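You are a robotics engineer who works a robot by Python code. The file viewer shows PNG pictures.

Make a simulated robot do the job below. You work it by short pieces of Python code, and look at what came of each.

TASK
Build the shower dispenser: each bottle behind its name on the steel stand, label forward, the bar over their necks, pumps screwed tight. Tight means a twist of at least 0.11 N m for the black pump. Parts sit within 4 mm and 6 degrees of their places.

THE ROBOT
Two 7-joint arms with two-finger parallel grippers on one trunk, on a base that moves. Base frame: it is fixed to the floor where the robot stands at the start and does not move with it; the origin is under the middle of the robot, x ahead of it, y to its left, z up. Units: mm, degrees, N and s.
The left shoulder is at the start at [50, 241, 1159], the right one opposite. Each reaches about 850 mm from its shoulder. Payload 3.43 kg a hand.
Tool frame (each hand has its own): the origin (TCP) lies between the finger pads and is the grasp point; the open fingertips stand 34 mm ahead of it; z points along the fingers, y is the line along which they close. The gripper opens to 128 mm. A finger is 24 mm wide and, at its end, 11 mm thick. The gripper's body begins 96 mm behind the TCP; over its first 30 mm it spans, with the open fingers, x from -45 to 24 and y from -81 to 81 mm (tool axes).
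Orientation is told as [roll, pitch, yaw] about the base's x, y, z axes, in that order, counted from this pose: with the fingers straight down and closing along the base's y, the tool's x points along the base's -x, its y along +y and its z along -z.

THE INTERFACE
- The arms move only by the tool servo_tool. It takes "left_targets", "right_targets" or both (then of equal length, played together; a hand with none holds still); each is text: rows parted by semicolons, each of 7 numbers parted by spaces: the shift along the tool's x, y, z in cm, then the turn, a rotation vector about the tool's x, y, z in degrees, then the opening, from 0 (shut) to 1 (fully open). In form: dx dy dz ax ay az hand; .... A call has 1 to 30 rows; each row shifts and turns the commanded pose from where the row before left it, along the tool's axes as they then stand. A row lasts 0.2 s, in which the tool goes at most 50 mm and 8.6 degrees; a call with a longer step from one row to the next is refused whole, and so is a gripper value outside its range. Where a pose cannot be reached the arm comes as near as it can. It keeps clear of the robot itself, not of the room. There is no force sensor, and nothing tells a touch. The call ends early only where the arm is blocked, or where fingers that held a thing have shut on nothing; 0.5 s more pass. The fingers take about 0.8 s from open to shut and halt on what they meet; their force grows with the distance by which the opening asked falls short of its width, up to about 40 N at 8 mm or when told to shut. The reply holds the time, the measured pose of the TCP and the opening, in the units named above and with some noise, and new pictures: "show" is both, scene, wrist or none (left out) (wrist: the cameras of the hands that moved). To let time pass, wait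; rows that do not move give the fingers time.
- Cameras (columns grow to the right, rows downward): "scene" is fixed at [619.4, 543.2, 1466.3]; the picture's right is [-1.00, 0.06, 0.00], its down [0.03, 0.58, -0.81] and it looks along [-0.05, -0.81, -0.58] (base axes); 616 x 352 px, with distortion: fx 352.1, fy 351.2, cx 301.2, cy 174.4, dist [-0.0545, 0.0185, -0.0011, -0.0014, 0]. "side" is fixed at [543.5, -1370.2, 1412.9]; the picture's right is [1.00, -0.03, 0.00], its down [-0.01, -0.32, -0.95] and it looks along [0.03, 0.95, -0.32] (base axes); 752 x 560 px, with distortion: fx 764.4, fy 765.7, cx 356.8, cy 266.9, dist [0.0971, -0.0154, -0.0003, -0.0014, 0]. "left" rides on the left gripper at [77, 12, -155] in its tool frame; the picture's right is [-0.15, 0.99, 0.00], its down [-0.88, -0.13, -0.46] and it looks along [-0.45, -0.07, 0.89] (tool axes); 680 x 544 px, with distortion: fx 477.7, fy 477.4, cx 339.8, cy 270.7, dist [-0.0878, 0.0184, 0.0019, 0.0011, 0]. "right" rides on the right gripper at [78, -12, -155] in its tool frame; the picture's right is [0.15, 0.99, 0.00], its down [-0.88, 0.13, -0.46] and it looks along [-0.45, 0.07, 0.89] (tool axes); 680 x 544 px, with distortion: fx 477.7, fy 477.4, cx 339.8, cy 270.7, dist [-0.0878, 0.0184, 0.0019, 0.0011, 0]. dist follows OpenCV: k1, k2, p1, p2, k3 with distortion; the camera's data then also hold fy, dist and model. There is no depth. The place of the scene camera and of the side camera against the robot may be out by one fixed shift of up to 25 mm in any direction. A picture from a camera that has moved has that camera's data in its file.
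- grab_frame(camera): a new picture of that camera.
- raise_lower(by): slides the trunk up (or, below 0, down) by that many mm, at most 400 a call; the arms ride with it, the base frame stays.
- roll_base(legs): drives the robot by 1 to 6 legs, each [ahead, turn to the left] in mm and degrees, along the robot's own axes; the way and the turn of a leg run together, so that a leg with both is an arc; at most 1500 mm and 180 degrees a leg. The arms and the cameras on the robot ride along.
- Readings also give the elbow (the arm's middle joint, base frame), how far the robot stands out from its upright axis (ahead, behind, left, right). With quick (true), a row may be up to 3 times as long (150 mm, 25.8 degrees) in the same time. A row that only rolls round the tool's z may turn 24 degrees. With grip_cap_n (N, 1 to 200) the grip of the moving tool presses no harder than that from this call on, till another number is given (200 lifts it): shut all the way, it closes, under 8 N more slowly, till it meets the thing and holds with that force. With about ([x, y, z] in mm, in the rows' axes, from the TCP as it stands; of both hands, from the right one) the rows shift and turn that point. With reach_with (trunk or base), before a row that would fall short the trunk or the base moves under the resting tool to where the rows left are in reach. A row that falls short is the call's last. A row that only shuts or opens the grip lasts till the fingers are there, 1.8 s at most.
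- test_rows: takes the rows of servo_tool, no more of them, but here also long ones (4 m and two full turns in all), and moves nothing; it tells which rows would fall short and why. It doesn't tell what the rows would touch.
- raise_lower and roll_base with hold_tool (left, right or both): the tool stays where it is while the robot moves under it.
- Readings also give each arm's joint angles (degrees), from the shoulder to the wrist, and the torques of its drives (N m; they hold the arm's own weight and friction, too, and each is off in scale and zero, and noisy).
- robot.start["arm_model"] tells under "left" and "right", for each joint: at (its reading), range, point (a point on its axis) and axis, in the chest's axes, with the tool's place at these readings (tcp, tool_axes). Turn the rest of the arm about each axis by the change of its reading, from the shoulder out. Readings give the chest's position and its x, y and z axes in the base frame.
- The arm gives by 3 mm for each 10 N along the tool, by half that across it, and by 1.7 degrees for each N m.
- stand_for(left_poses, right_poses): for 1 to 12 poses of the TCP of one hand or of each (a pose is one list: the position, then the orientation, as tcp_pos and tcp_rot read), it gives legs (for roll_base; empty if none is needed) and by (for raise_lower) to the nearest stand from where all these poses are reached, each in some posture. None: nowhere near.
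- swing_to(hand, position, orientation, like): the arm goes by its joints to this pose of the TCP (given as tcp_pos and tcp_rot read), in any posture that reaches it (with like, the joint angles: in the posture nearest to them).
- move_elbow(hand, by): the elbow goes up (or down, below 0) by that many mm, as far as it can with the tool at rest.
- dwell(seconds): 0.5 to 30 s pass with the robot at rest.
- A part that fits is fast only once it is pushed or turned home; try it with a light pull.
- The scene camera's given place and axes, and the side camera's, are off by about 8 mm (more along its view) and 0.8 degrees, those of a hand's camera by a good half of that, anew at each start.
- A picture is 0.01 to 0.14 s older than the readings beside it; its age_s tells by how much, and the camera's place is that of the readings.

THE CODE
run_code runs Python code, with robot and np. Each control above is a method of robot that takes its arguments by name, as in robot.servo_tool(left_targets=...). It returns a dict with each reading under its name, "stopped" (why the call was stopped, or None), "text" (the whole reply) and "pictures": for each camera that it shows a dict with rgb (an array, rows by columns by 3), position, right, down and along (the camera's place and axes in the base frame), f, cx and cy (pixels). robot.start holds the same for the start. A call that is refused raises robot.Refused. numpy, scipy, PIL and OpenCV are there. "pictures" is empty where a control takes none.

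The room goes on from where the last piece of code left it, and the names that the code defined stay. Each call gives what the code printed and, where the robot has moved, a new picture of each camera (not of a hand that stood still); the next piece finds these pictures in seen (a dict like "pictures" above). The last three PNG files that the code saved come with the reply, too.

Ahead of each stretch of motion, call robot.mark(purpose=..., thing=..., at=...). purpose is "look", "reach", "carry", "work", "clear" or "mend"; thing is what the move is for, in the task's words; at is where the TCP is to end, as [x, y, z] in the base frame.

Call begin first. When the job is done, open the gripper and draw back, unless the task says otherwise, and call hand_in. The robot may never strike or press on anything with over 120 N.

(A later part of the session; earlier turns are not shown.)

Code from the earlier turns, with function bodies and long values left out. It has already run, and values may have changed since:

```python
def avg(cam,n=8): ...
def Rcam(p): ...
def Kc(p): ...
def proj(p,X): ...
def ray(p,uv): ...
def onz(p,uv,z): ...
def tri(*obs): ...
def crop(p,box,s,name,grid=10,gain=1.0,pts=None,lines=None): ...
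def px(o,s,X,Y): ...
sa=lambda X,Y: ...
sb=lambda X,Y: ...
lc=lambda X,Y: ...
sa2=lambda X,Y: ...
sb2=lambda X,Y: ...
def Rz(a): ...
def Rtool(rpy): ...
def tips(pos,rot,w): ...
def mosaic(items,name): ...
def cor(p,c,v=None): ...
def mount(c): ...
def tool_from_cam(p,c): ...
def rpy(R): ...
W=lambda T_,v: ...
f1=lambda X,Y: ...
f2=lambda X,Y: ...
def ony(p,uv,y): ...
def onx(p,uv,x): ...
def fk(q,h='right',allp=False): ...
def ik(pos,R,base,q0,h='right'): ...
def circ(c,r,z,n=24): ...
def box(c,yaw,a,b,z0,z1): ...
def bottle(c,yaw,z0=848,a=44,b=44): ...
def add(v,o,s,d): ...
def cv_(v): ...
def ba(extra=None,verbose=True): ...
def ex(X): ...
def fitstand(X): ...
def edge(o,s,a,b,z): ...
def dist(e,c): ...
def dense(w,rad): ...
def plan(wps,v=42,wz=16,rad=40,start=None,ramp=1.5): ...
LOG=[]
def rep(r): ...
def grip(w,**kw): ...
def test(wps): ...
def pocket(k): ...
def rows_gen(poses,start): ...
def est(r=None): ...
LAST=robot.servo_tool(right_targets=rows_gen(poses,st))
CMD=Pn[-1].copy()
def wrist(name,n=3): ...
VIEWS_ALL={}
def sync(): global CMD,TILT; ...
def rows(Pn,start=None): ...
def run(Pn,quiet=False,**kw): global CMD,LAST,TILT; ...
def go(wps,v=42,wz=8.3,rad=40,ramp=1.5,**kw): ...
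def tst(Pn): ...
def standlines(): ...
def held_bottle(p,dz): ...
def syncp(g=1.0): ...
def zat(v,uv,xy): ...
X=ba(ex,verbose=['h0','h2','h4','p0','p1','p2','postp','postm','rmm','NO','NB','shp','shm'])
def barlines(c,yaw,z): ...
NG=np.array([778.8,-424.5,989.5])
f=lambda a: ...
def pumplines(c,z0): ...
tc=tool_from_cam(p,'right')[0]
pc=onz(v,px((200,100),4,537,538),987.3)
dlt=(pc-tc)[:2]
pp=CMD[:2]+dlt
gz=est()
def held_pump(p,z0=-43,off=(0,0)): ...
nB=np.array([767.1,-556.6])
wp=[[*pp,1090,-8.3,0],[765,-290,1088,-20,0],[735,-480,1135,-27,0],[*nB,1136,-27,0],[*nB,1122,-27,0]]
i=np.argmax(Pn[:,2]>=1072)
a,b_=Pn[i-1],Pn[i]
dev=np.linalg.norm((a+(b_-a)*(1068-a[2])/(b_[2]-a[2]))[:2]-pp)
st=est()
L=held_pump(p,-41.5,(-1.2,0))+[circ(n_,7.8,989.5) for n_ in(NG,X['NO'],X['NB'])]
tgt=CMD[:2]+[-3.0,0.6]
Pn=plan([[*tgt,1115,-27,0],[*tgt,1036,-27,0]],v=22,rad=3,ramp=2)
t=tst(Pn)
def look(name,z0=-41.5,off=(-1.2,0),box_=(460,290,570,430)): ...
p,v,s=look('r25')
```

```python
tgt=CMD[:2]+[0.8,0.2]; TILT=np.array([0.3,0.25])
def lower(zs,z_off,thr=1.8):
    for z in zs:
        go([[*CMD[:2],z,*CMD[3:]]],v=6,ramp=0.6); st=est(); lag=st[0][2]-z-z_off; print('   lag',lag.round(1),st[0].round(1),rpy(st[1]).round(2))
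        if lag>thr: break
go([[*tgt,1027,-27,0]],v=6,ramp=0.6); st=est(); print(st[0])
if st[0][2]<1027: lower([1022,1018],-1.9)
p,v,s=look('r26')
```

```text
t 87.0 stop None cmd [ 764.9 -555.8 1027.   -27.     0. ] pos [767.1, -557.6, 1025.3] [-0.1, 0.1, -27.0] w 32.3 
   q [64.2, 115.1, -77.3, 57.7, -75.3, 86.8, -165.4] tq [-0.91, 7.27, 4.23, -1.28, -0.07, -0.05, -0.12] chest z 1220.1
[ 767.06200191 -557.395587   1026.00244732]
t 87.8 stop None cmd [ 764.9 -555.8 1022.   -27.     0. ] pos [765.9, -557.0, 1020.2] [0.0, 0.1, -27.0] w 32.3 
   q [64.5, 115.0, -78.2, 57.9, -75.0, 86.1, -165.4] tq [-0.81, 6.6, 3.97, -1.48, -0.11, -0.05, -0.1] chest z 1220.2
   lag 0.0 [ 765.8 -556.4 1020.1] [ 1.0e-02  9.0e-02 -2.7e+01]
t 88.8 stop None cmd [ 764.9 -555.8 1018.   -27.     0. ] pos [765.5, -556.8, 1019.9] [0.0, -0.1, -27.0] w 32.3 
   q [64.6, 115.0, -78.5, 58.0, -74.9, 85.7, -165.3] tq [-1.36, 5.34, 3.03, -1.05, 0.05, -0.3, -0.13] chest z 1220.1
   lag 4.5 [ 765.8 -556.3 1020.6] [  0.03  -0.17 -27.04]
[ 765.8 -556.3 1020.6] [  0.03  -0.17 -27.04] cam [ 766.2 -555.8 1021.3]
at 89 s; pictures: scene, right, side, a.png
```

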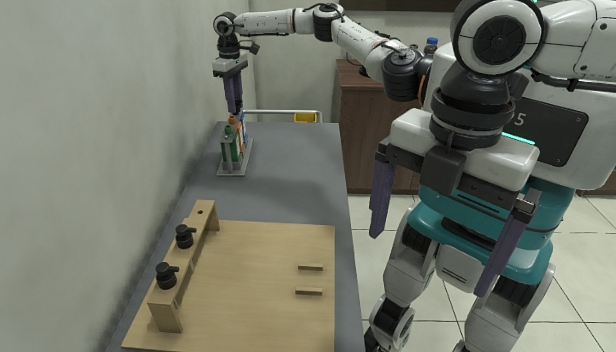

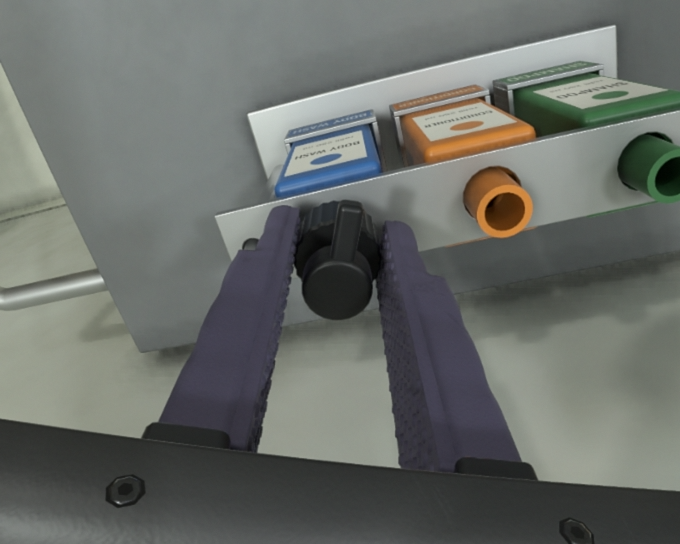

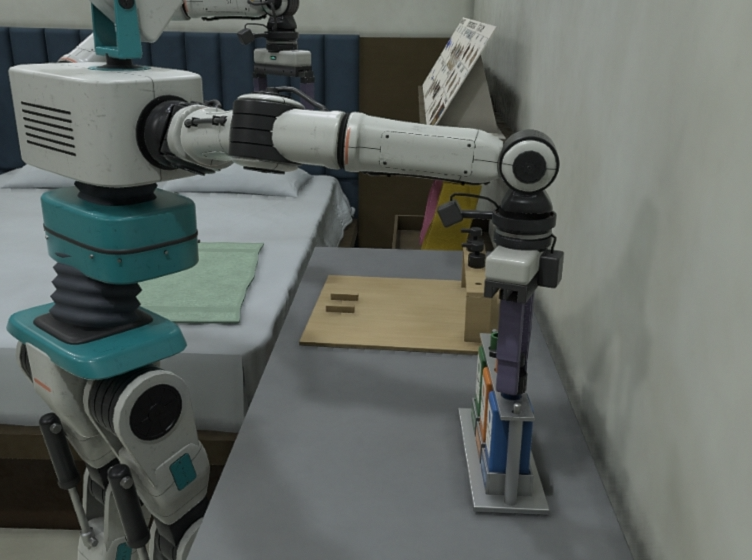

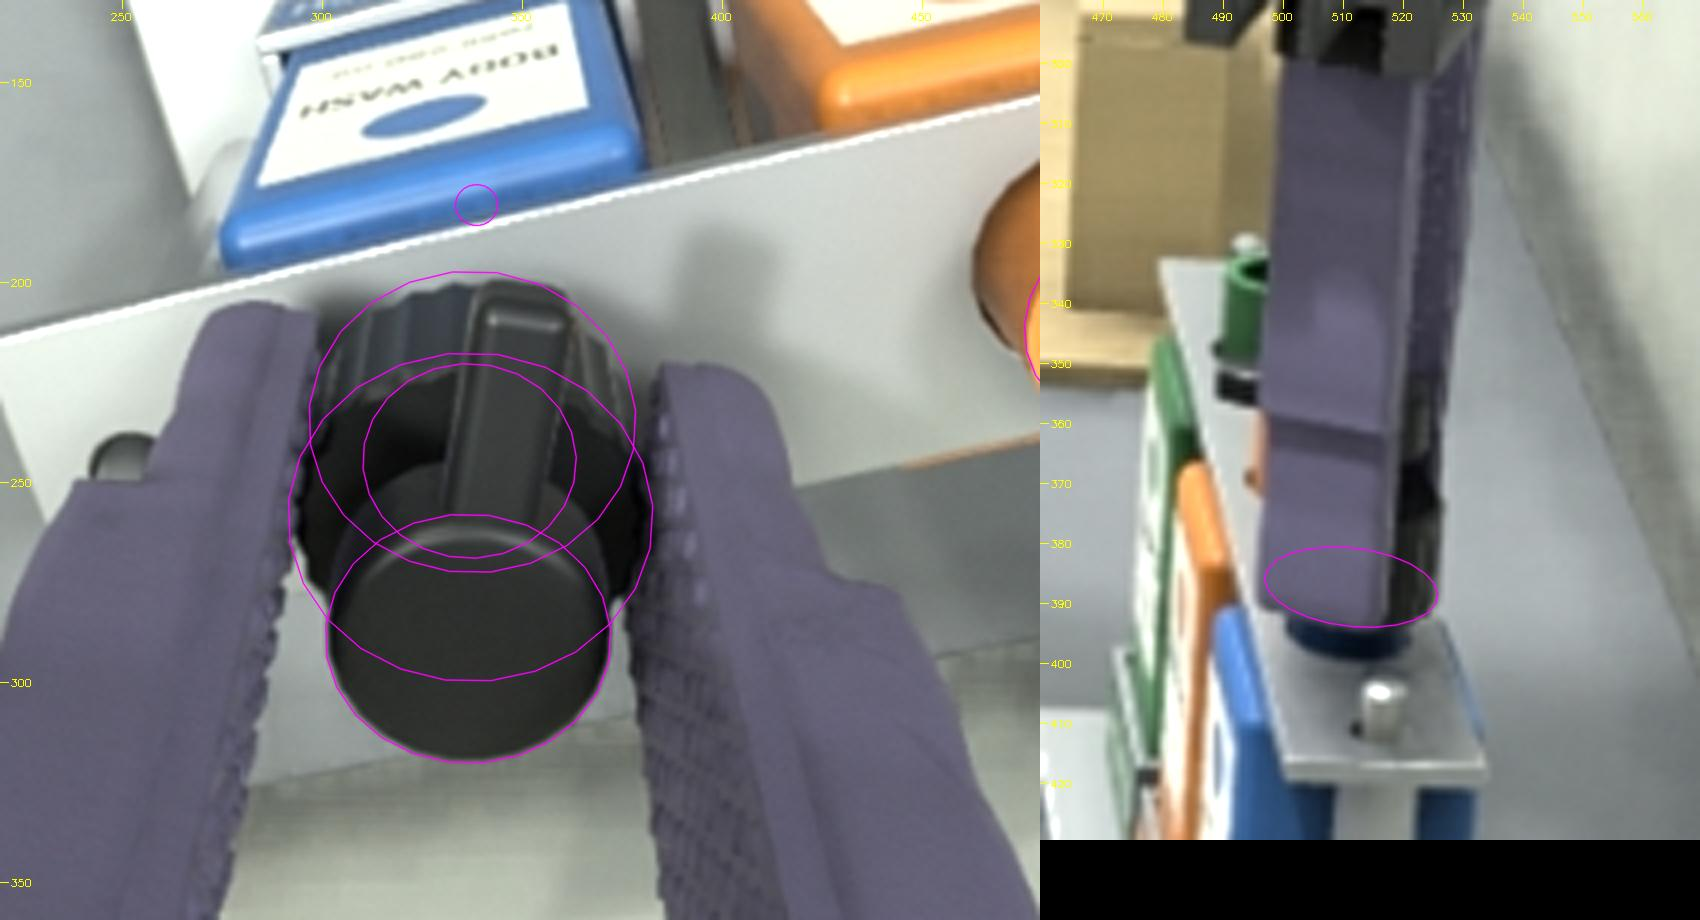

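```python
def twist(deg,step=20,off=None,**kw):
    global CMD,LAST
    n=int(np.ceil(abs(deg)/step)); w=np.clip(CMD[4]/128,0,1)
    txt='; '.join(['0 0 0 0 0 %.4f %.4f'%(deg/n,w)]*n)
    if off is not None: kw['about']=[float(off[0]),float(off[1]),0.]
    r=robot.servo_tool(right_targets=txt,**kw); LAST=r
    if off is not None:
        o=np.r_[off,0]; CMD[:3]+=Rtool([0,0,CMD[3]])@o-Rtool([0,0,CMD[3]-deg])@o
    CMD[3]-=deg; LOG.append((CMD.copy(),{k:v for k,v in r.items() if k!='pictures'}))
    rep(r); st=est(); print('   est',st[0].round(1),'yaw lag',round((rpy(st[1])[2]-CMD[3]+180)%360-180,2))
    if r['stopped']: print(r['text']); raise RuntimeError('stopped')
    return r['right_joint torques'][6]
robot.mark(purpose='work',thing='first pump',at=[*nB,1014])
ims=[]
for i in range(3):
    tq=twist(60,off=(-1.2,0),grip_cap_n=9)
    ims.append(robot.grab_frame(camera='right')['pictures']['right'])
    if abs(tq+0.12)>0.12: break
mosaic([(q,(260,170,420,340),3,dict(gain=1.8,grid=50)) for q in ims],'b.png')
p,v,s=look('r27')
```

```text
t 89.8 stop None cmd [ 765.9 -555.1 1018.   -87.     0. ] pos [766.6, -556.3, 1019.8] [0.0, -0.1, -86.8] w 32.3 
   q [62.9, 115.0, -78.4, 57.9, -73.6, 84.9, -105.7] tq [-1.49, 5.4, 2.95, -1.47, -0.03, -0.36, -0.08] chest z 1220.4
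   est [ 766.7 -556.2 1019.2] yaw lag 0.22
t 90.8 stop None cmd [ 767.  -555.7 1018.  -147.     0. ] pos [768.0, -557.3, 1019.5] [0.2, -0.1, -146.7] w 32.3 
   q [58.6, 115.2, -78.0, 57.7, -70.2, 83.0, -46.3] tq [-1.4, 6.29, 2.79, -1.48, -0.16, 0.16, -0.09] chest z 1220.4
   est [ 768.4 -556.5 1019.8] yaw lag 0.36
t 91.9 stop None cmd [ 767.  -556.9 1018.  -207.     0. ] pos [769.2, -557.0, 1017.4] [0.1, -0.2, 153.5] w 32.3 
   q [51.0, 115.3, -77.2, 56.5, -63.8, 80.4, 11.7] tq [-0.83, 8.92, 2.81, -1.7, -0.04, -0.31, -0.1] chest z 1220.3
   est [ 768.9 -557.1 1018.4] yaw lag 0.51
[ 768.9 -557.1 1018.4] [ 9.0000e-02 -2.2000e-01  1.5351e+02] cam [ 768.5 -557.3 1019.4]
at 92 s; pictures: scene, right, side, b.png, a.png
```

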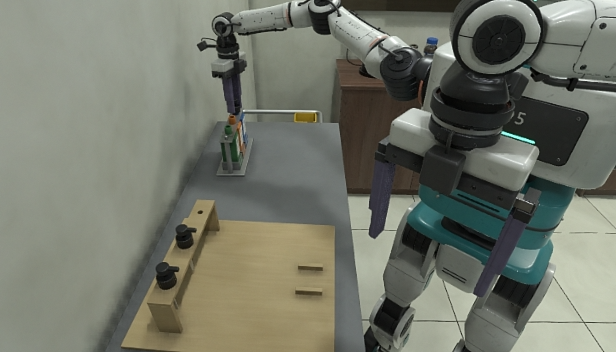

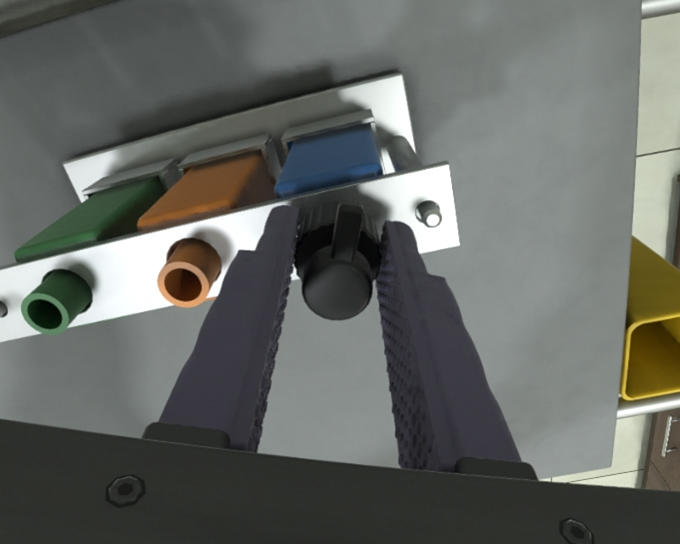

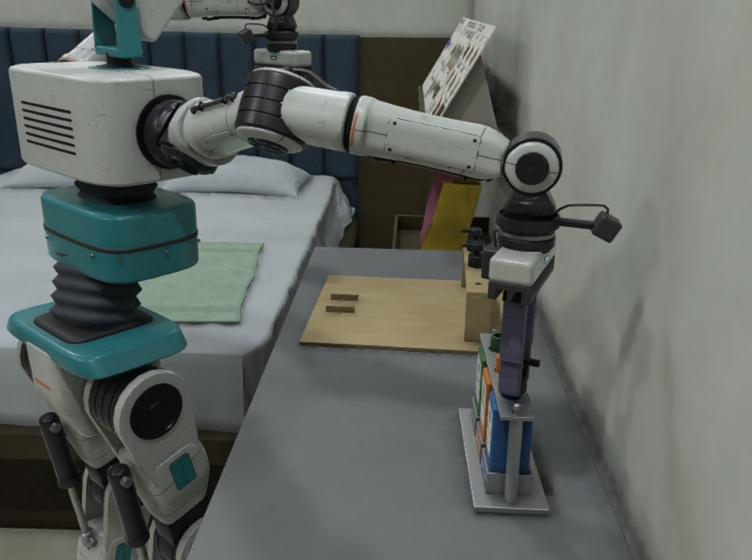

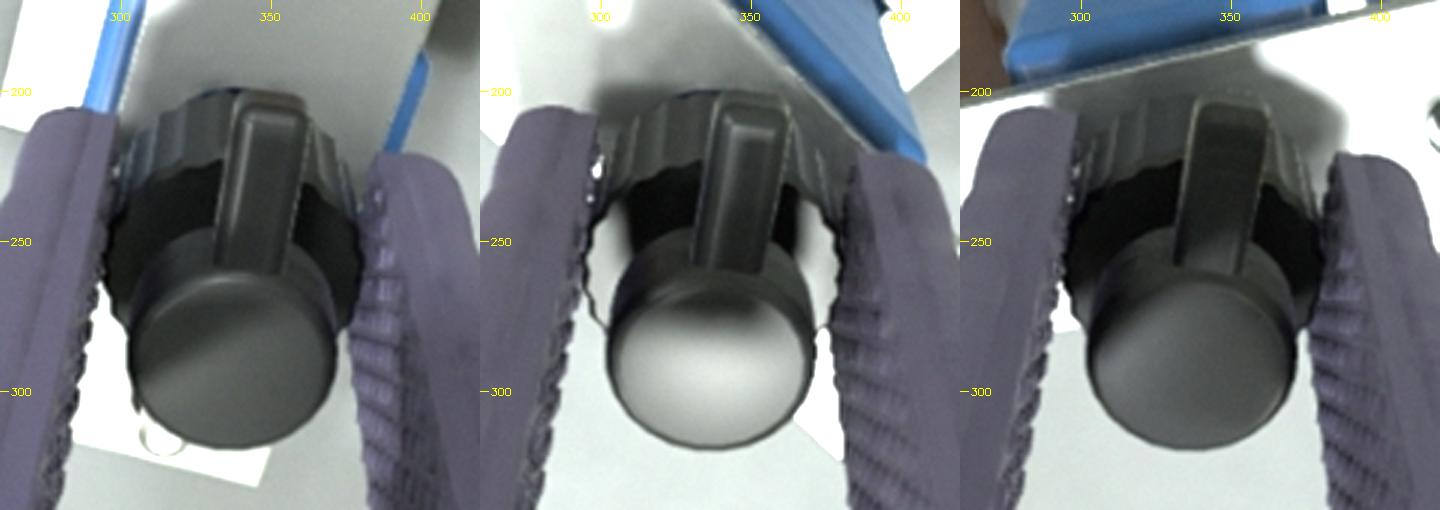

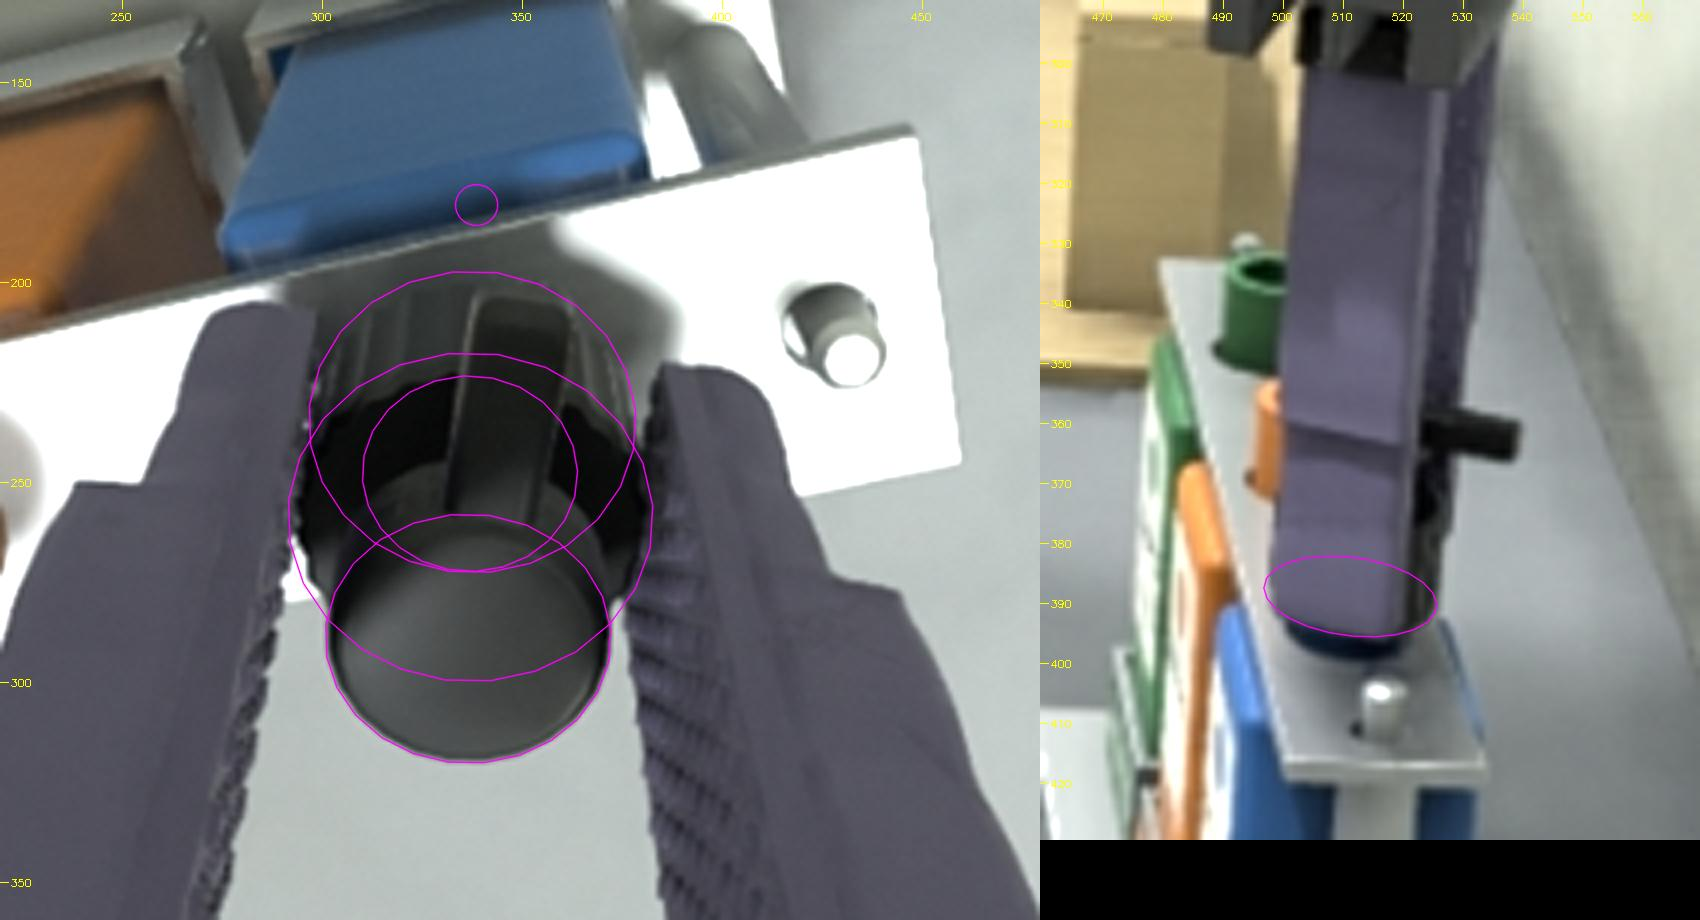

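```python
def twist(deg,step=20,off=None,pitch=0,**kw):
    global CMD,LAST
    n=int(np.ceil(abs(deg)/step)); w=np.clip(CMD[4]/128,0,1); dz=pitch*deg/360
    if off is not None: kw['about']=[float(off[0]),float(off[1]),0.]
    try: r=robot.servo_tool(right_targets='; '.join(['0 0 %.4f 0 0 %.4f %.4f'%(dz/n/10,deg/n,w)]*n),**kw)
    except robot.Refused as e:
        print('refused',e)
        r=robot.servo_tool(right_targets='; '.join(['0 0 %.4f 0 0 8 %.4f'%(dz/10,w)]+['0 0 0 0 0 %.4f %.4f'%((deg-8)/n,w)]*n),**kw)
    LAST=r
    if off is not None:
        o=np.r_[off,0]; CMD[:3]+=Rtool([0,0,CMD[3]])@o-Rtool([0,0,CMD[3]-deg])@o
    CMD[3]-=deg; CMD[2]-=dz; LOG.append((CMD.copy(),{k:v for k,v in r.items() if k!='pictures'}))
    rep(r); st=est(); print('   est',st[0].round(1),'yaw lag',round((rpy(st[1])[2]-CMD[3]+180)%360-180,2))
    if r['stopped']: print(r['text']); raise RuntimeError('stopped')
    ims.append(robot.grab_frame(camera='right')['pictures']['right'])
    return r['right_joint torques'][6]
ims=[]
for i in range(3):
    tq=twist(51,off=(-1.2,0),pitch=4)
    if abs(tq+0.12)>0.12: break
mosaic([(q,(260,170,420,340),3,dict(gain=1.8,grid=50)) for q in ims],'b.png')
p,v,s=look('r28')
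```

```text
t 92.9 stop None cmd [ 766.2 -557.5 1017.4 -258.     0. ] pos [767.3, -558.3, 1017.9] [0.1, 0.3, 102.3] w 32.3 
   q [45.9, 116.2, -77.2, 57.3, -59.3, 77.7, 61.8] tq [-0.68, 10.16, 2.49, -2.17, -0.22, -0.12, -0.12] chest z 1220.0
   est [ 767.3 -558.4 1018.5] yaw lag 0.36
t 94.0 stop None cmd [ 765.2 -557.3 1016.9 -309.     0. ] pos [766.3, -558.5, 1017.5] [0.0, 0.2, 51.1] w 32.3 
   q [40.4, 117.0, -77.3, 57.6, -54.0, 75.4, 111.4] tq [-1.2, 10.89, 2.7, -2.33, -0.06, -0.12, -0.07] chest z 1220.2
   est [ 766.6 -557.8 1017.9] yaw lag 0.13
t 94.9 stop None cmd [ 764.8 -556.3 1016.3 -360.     0. ] pos [766.0, -556.8, 1016.4] [0.1, -0.1, 0.5] w 32.3 
   q [33.3, 117.9, -77.4, 57.8, -46.9, 72.6, 159.7] tq [-1.12, 11.17, 2.1, -2.22, -0.08, -0.08, -0.09] chest z 1220.7
   est [ 766.4 -557.1 1017.1] yaw lag 0.54
[ 766.4 -557.1 1017.1] [ 0.05 -0.04  0.54] cam [ 766.7 -557.3 1017.9]
at 95 s; pictures: scene, right, side, b.png, a.png
```

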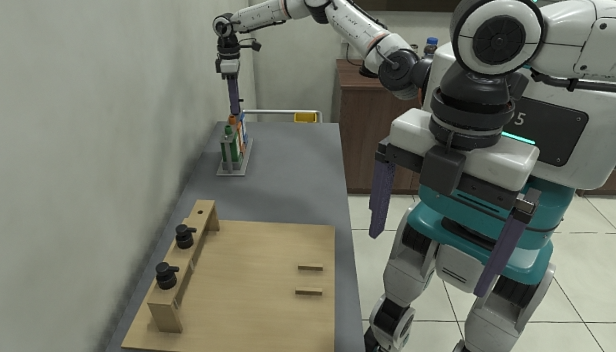

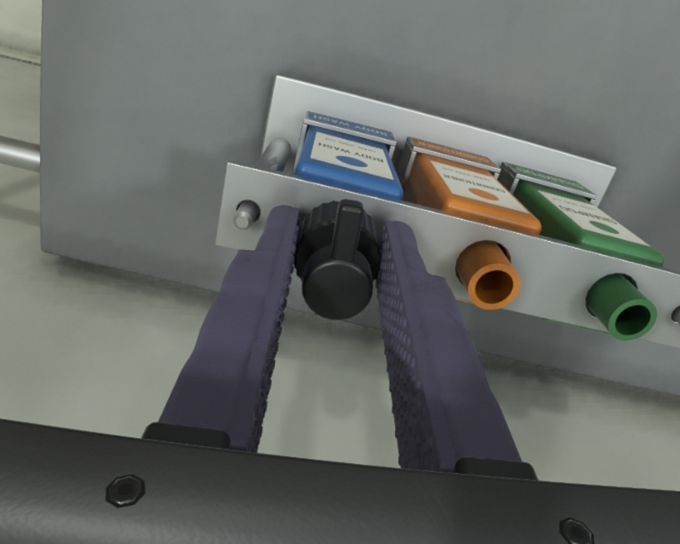

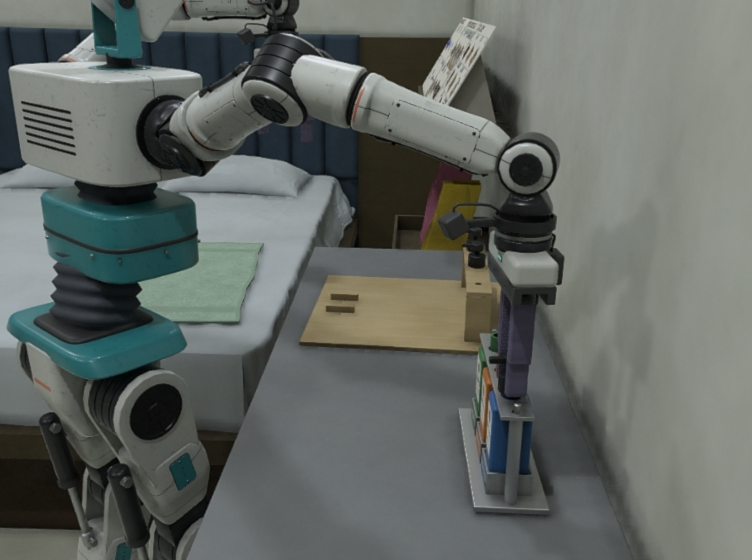

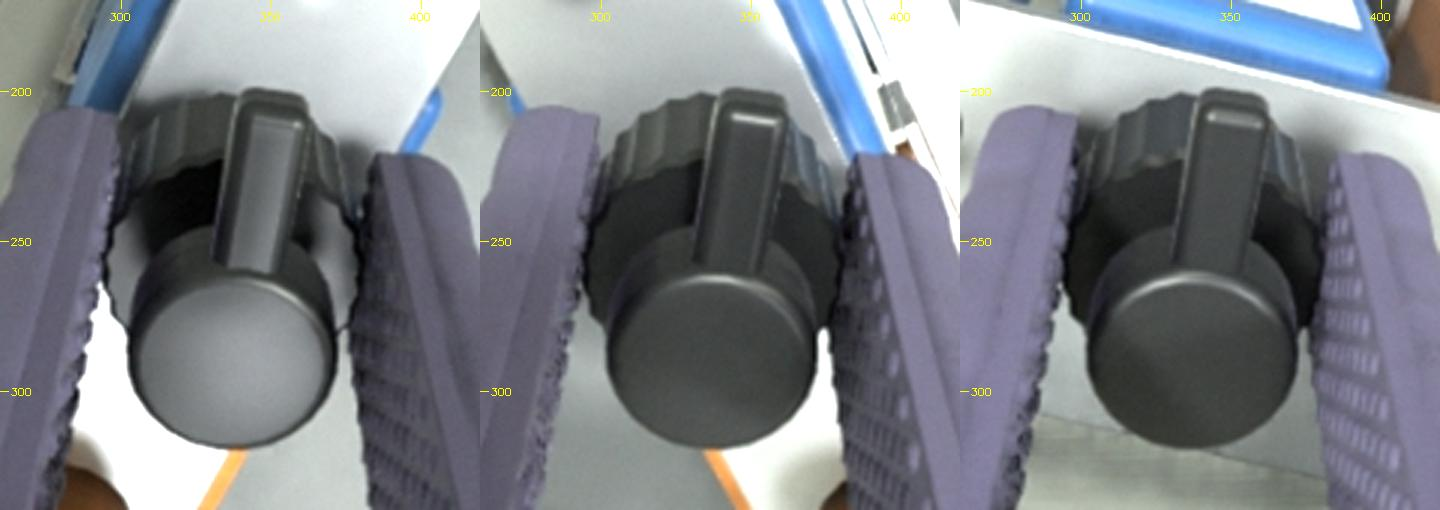

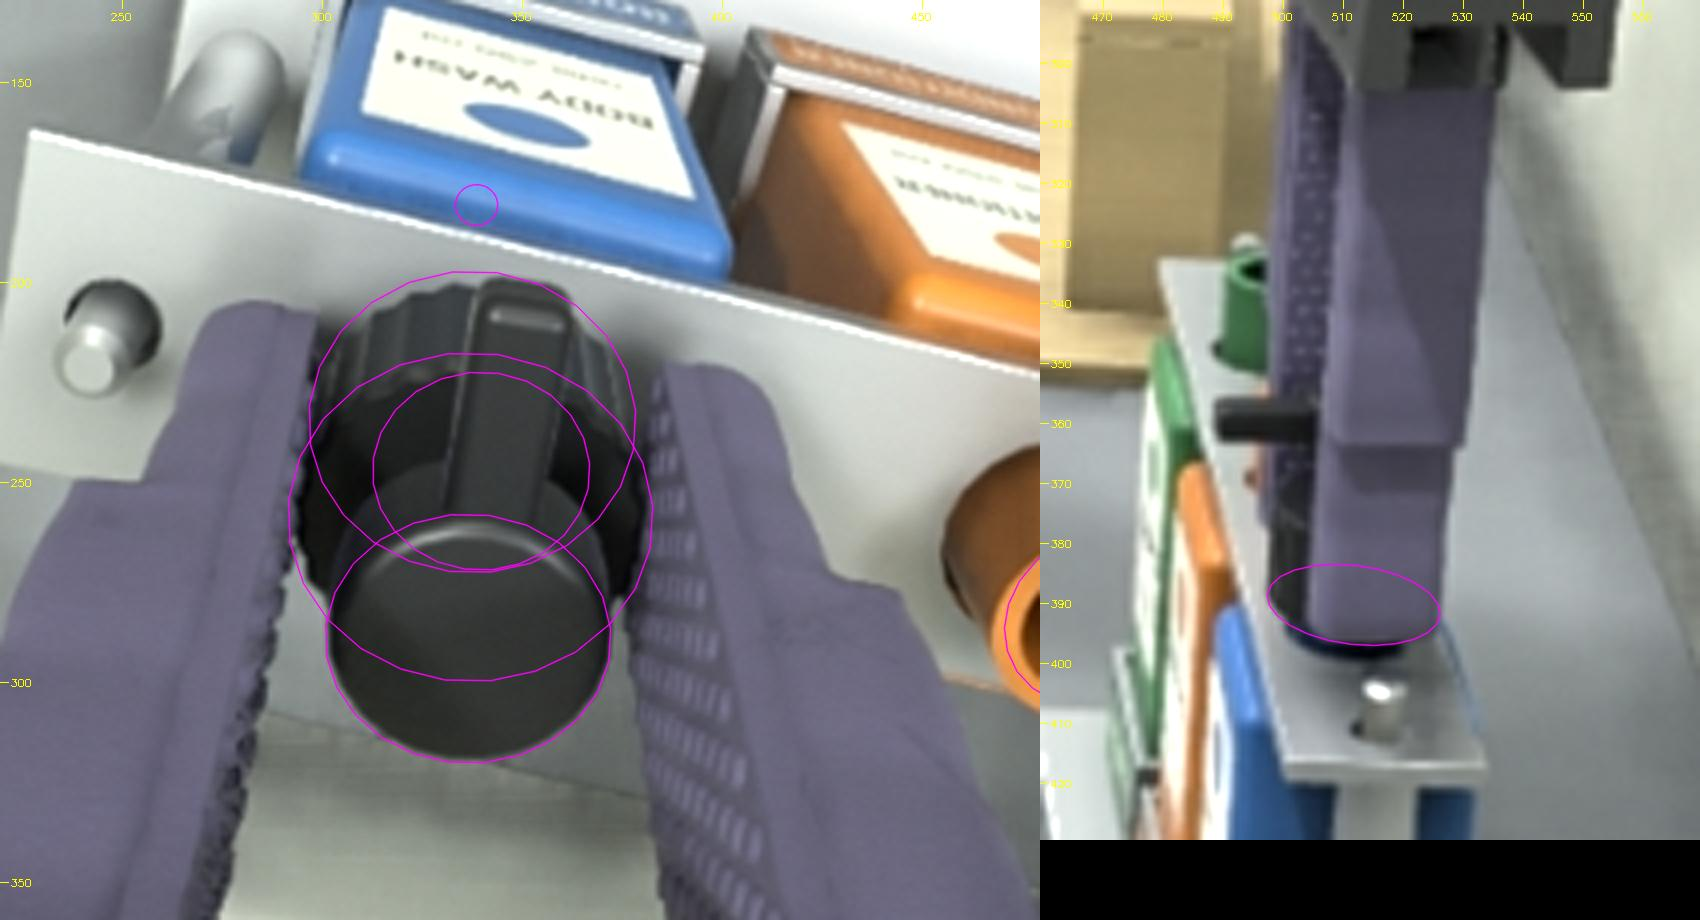

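```python
print(LAST['text'])
for d in(336,338,340,343):
    print(d,robot.test_rows(right_targets='; '.join(['0 0 0 0 0 %.3f 0.53'%(-d/15)]*15))['text'])
for d in(8,12):
    print(d,robot.test_rows(right_targets='0 0 0 0 0 %.3f 0'%d)['text'])
```

```text
time: 94.9
left_tcp_pos: [453.1, 255.8, 1181.5]
left_tcp_rot: [-0.1, 0.0, 44.3]
left_gripper_width: 127.7
left_joint angles: [126.7, 9.9, -103.9, 79.4, -53.4, 90.9, -114.6]
left_joint torques: [12.45, 1.49, 4.78, -3.18, -0.02, 0.05, -0.01]
left_elbow: [170.9, 348.4, 1399.3]
right_tcp_pos: [766.0, -556.8, 1016.4]
right_tcp_rot: [0.1, -0.1, 0.5]
right_gripper_width: 32.3
right_joint angles: [33.3, 117.9, -77.4, 57.8, -46.9, 72.6, 159.7]
right_joint torques: [-1.12, 11.17, 2.1, -2.22, -0.08, -0.08, -0.09]
right_elbow: [498.0, -446.3, 1329.6]
right joints allow a turn about the tool's z of: [50.0, -340.0]
trunk travel left (down, up): [-392.0, 9.0]
robot x, y, heading: [144.1, -59.7, 44.2]
stands out: [485.0, 280.0, 341.0, 854.0]
chest position: [143.5, -59.8, 1220.7]
chest axes: [[0.7167, 0.6973, 0.0], [-0.6973, 0.7167, -0.0007], [-0.0005, 0.0006, 1.0]]
336 every row is in reach
338 every row is in reach
340 every row is in reach
343 every row is in reach
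8 every row is in reach
12 every row is in reach
at 95 s; pictures: scene, side
```

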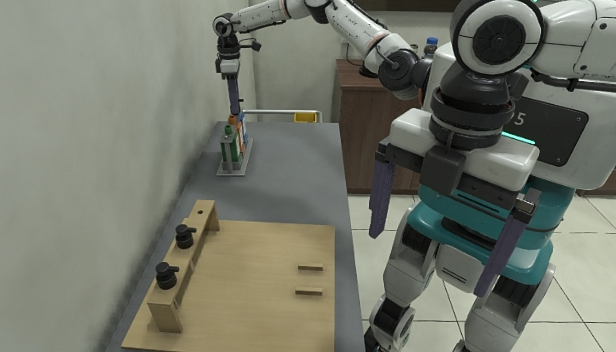

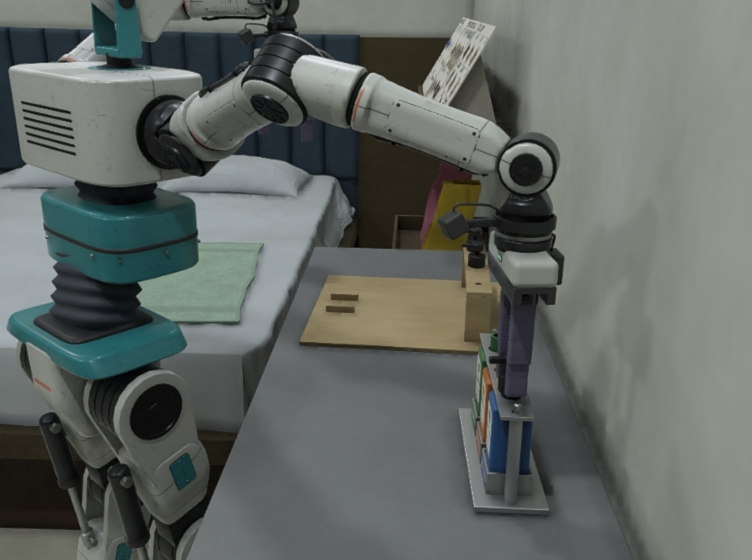

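```python
grip(70)
run([CMD+[1.0,0.4,4,6,0]],quiet=True)
twist(-334,step=23)
p,v,s=look('r29',z0=-45,off=(0,0))
```

```text
t 95.9 stop None cmd [ 764.8 -556.3 1016.3 -360.    70. ] pos [766.2, -557.0, 1016.8] [-0.1, 0.2, -0.1] w 70.3 
   q [33.0, 117.7, -77.3, 57.8, -46.9, 72.4, 160.4] tq [-0.47, 11.95, 2.62, -2.61, -0.12, -0.37, -0.13] chest z 1220.6
t 99.8 stop None cmd [ 765.8 -555.9 1020.3  -20.    70. ] pos [768.2, -555.8, 1017.8] [0.0, 0.0, -19.7] w 70.2 
   q [67.1, 114.6, -79.1, 57.8, -76.7, 86.5, -172.4] tq [-1.4, 6.53, 4.3, -1.09, -0.09, -0.06, -0.08] chest z 1220.6
   est [ 768.  -555.8 1018.6] yaw lag 0.35
[ 768.  -555.8 1018.6] [ 2.000e-02 -1.000e-02 -1.965e+01] cam [ 767.9 -555.8 1019.4]
at 100 s; pictures: scene, right, side, a.png
```

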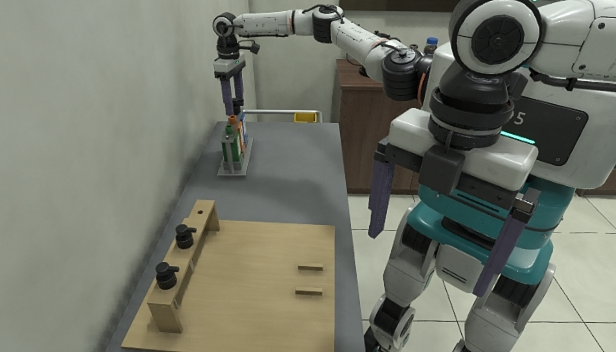

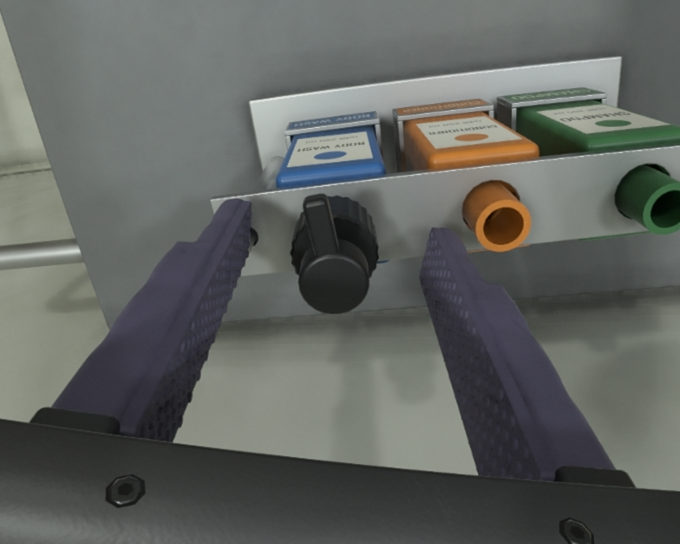

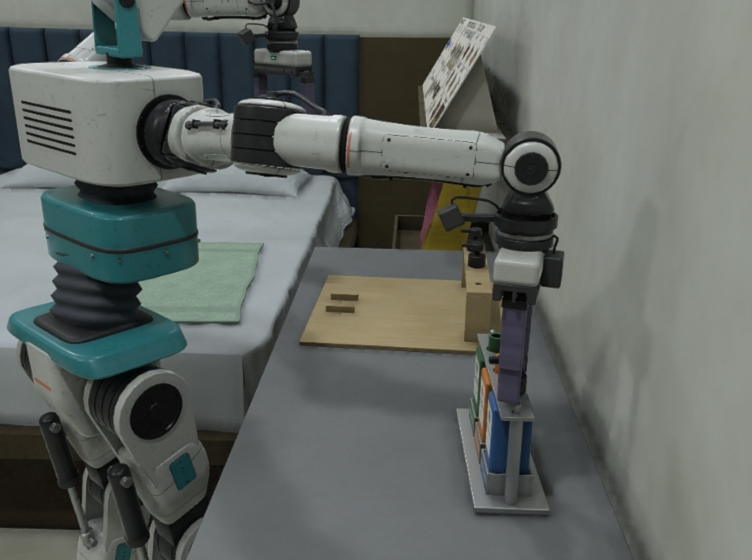

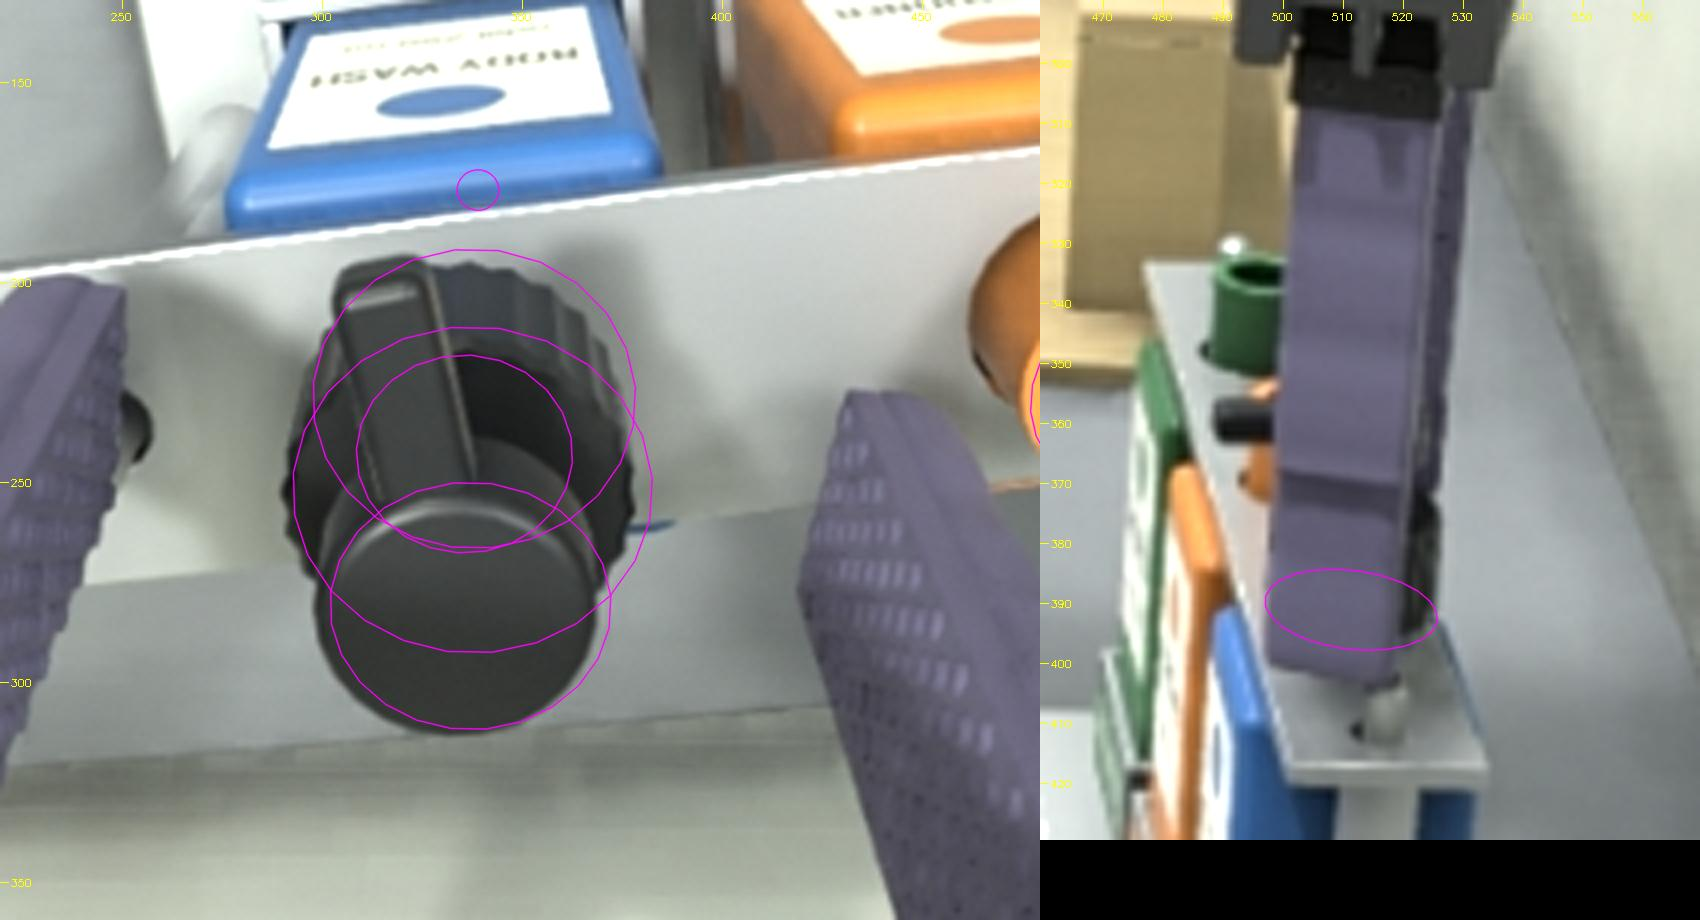

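```python
a=VIEWS_ALL['sr28']['rgb']; b_=s['rgb']
mosaic([(a,(445,320,565,520),5,dict(gain=1.6)),(b_,(445,320,565,520),5,dict(gain=1.6)),(128+(b_-a)*2,(445,320,565,520),5)],'a.png')
L=[circ(n_,7.8,989.5) for n_ in(NG,X['NO'],X['NB'])]+[circ(X[k],2,X[k][2]) for k in('smp','smm')]
crop(p,(180,30,680,330),3,'b.png',gain=1.4,grid=50,lines=[proj(v,l) for l in L])
```

```text
at 100 s; pictures: a.png, b.png
```

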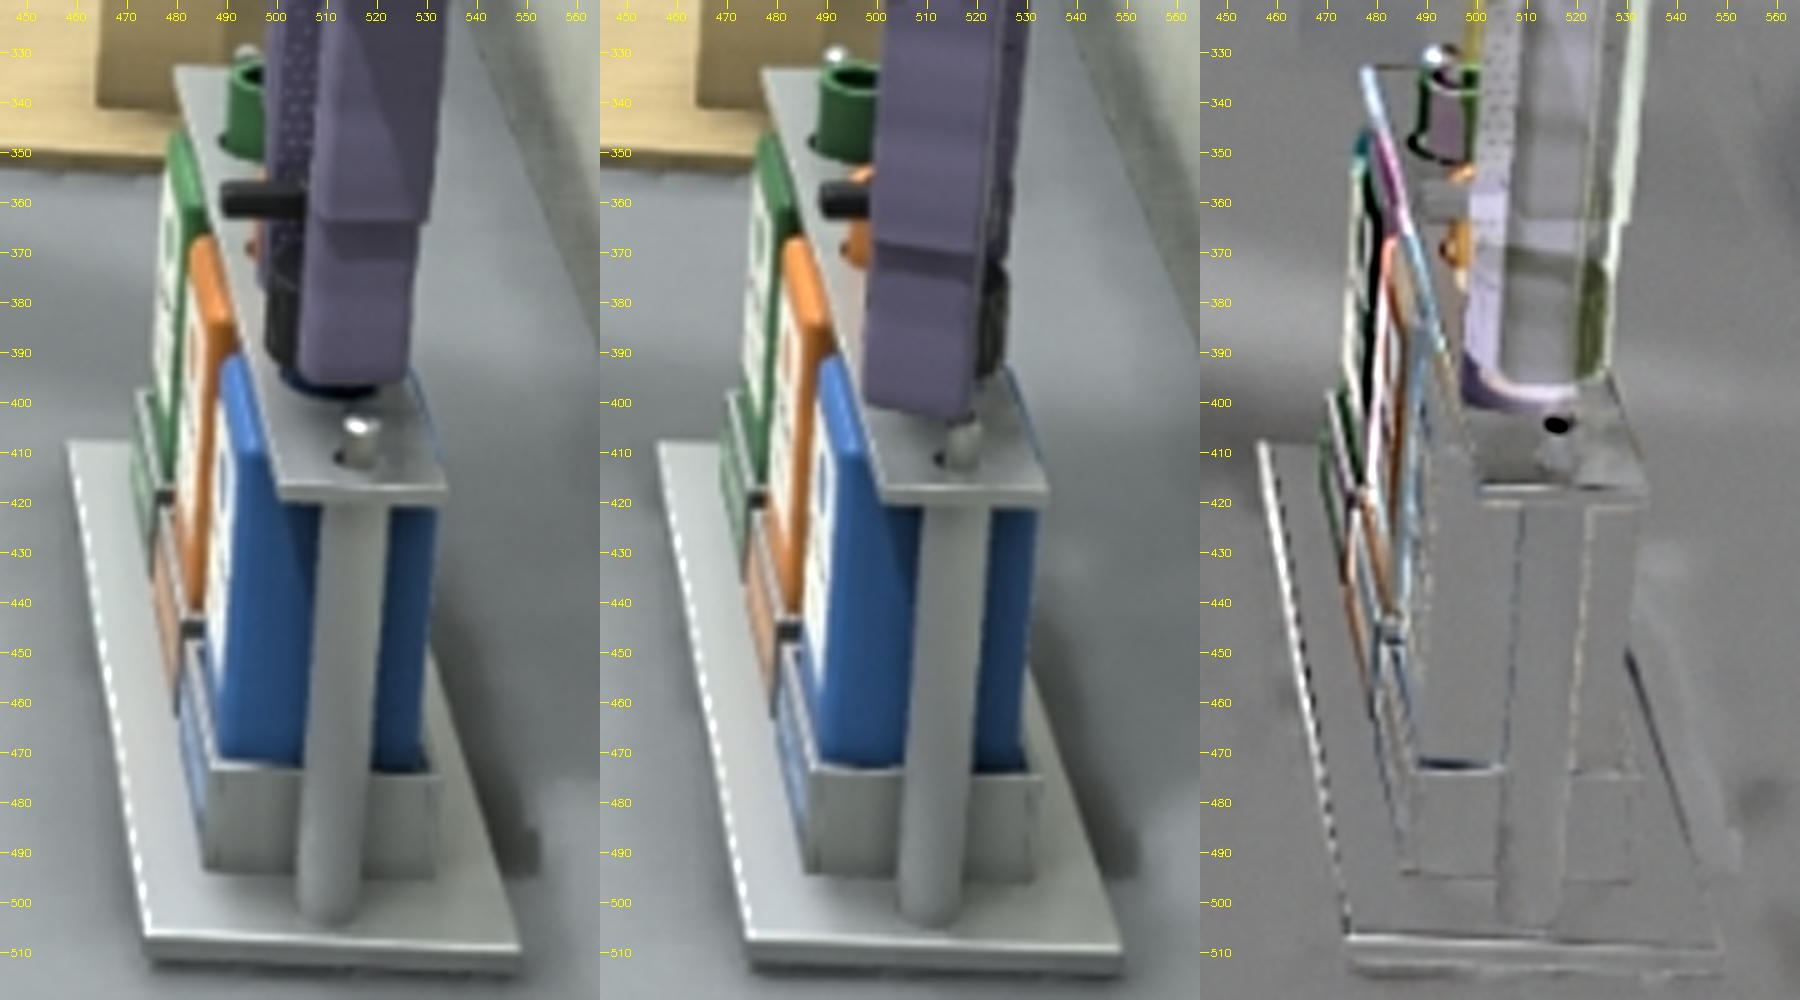

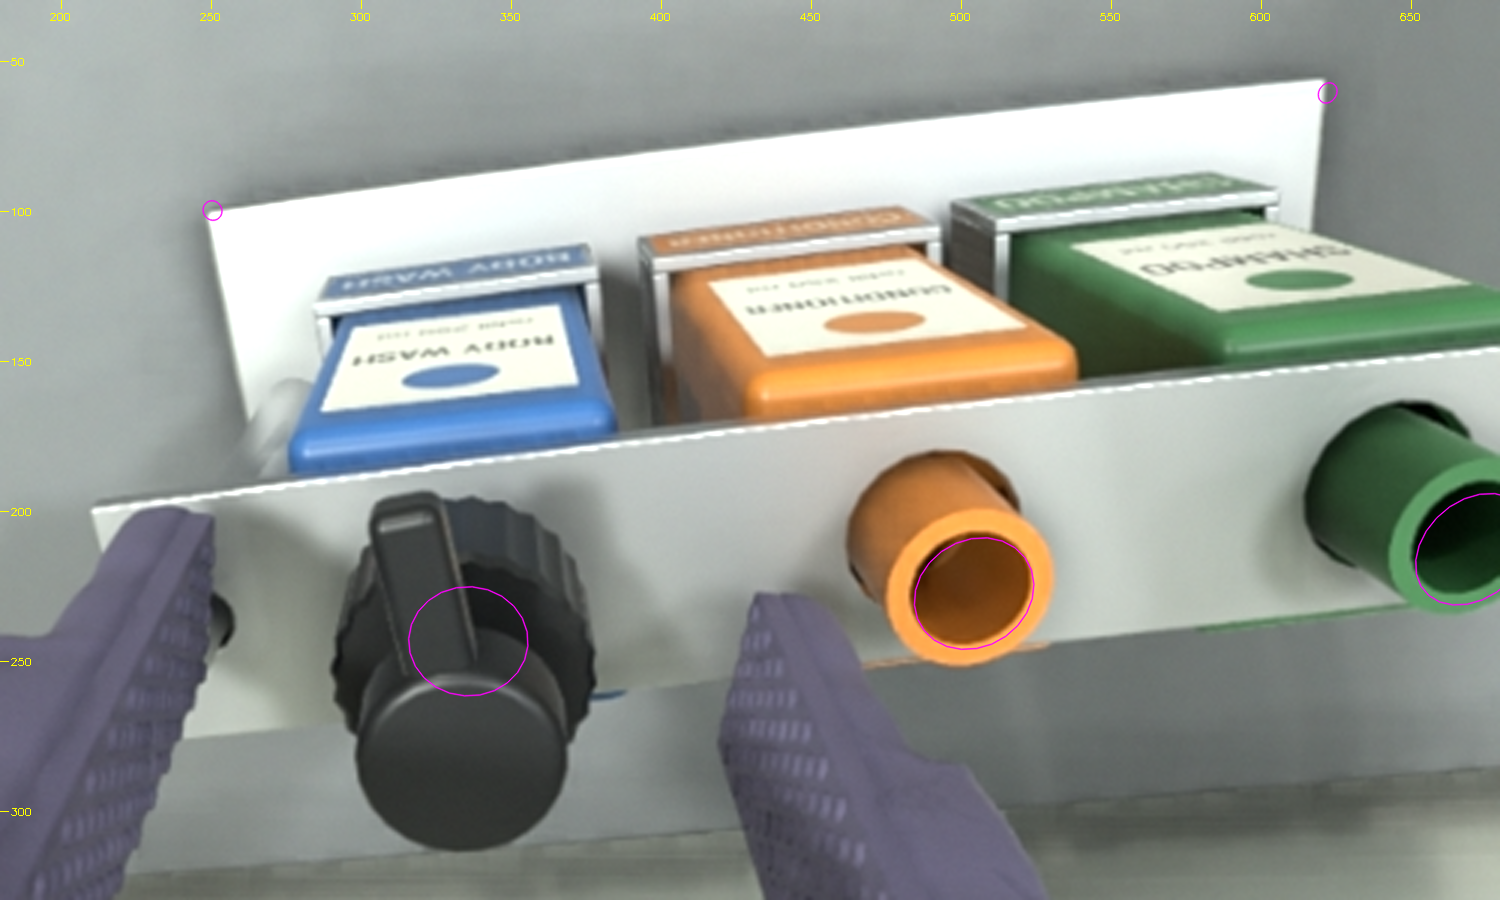

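```python
run([CMD+[-0.5,-1.1,0,0,-25],np.r_[(CMD+[-0.5,-1.1,0,0,0])[:4],0]],grip_cap_n=9)
ims=[robot.grab_frame(camera='right')['pictures']['right']]
print(LAST['right_gripper_width'])
if LAST['right_gripper_width']>33.5: grip(0)
for i in range(5):
    tq=twist(45,step=15,pitch=4)
    if abs(tq+0.11)>0.1: break
mosaic([(q,(260,170,420,340),2,dict(gain=1.8,grid=50)) for q in ims],'b.png')
p,v,s=look('r30',z0=-43,off=(0,0))
```

```text
t 103.1 stop None cmd [ 765.3 -557.  1020.3  -20.     0. ] pos [767.0, -556.9, 1017.8] [0.0, -0.1, -19.9] w 32.1 
   q [67.1, 114.8, -79.4, 57.9, -76.5, 86.3, -172.4] tq [-0.97, 6.17, 4.05, -1.38, -0.03, 0.03, -0.14] chest z 1220.6
32.1
t 104.2 stop None cmd [ 765.3 -557.  1019.8  -65.     0. ] pos [767.4, -557.1, 1017.6] [0.1, 0.0, -65.0] w 32.1 
   q [64.6, 115.0, -79.1, 58.0, -74.6, 85.1, -127.5] tq [-1.24, 7.36, 3.79, -1.31, -0.01, -0.03, -0.08] chest z 1220.4
   est [ 767.9 -557.5 1017.6] yaw lag 0.11
t 105.2 stop None cmd [ 765.3 -557.  1019.3 -110.     0. ] pos [766.8, -556.7, 1017.1] [0.0, -0.1, -109.9] w 32.1 
   q [59.7, 115.2, -78.5, 57.9, -70.8, 83.1, -83.2] tq [-1.15, 8.37, 3.95, -1.79, 0.0, -0.1, -0.1] chest z 1220.4
   est [ 767.3 -556.9 1017. ] yaw lag 0.14
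t 106.1 stop None cmd [ 765.3 -557.  1018.8 -155.     0. ] pos [766.9, -556.8, 1016.7] [-0.1, -0.2, -154.8] w 32.1 
   q [57.0, 115.2, -78.3, 57.4, -68.5, 82.2, -38.9] tq [-1.37, 8.71, 3.86, -2.13, 0.0, -0.07, -0.07] chest z 1220.7
   est [ 766.8 -557.3 1017.2] yaw lag 0.25
t 107.1 stop None cmd [ 765.3 -557.  1018.3 -200.     0. ] pos [768.1, -557.3, 1016.0] [-0.1, 0.2, 160.2] w 32.1 
   q [53.2, 116.1, -78.3, 58.1, -65.0, 80.0, 5.6] tq [-0.89, 9.72, 3.44, -1.88, -0.16, 0.15, -0.09] chest z 1220.1
   est [ 767.1 -557.2 1015.9] yaw lag 0.2
t 108.1 stop None cmd [ 765.3 -557.  1017.8 -245.     0. ] pos [768.4, -557.5, 1015.5] [-0.1, -0.1, 115.1] w 32.1 
   q [48.0, 116.3, -77.9, 57.7, -60.4, 78.1, 49.3] tq [-1.35, 10.28, 2.96, -1.95, -0.05, 0.2, -0.1] chest z 1220.1
   est [ 767.8 -557.3 1016.6] yaw lag 0.17
[ 767.8 -557.3 1016.6] [-9.0000e-02 -8.0000e-02  1.1517e+02] cam [ 767.2 -557.  1017.8]
at 108 s; pictures: scene, right, side, b.png, a.png
```

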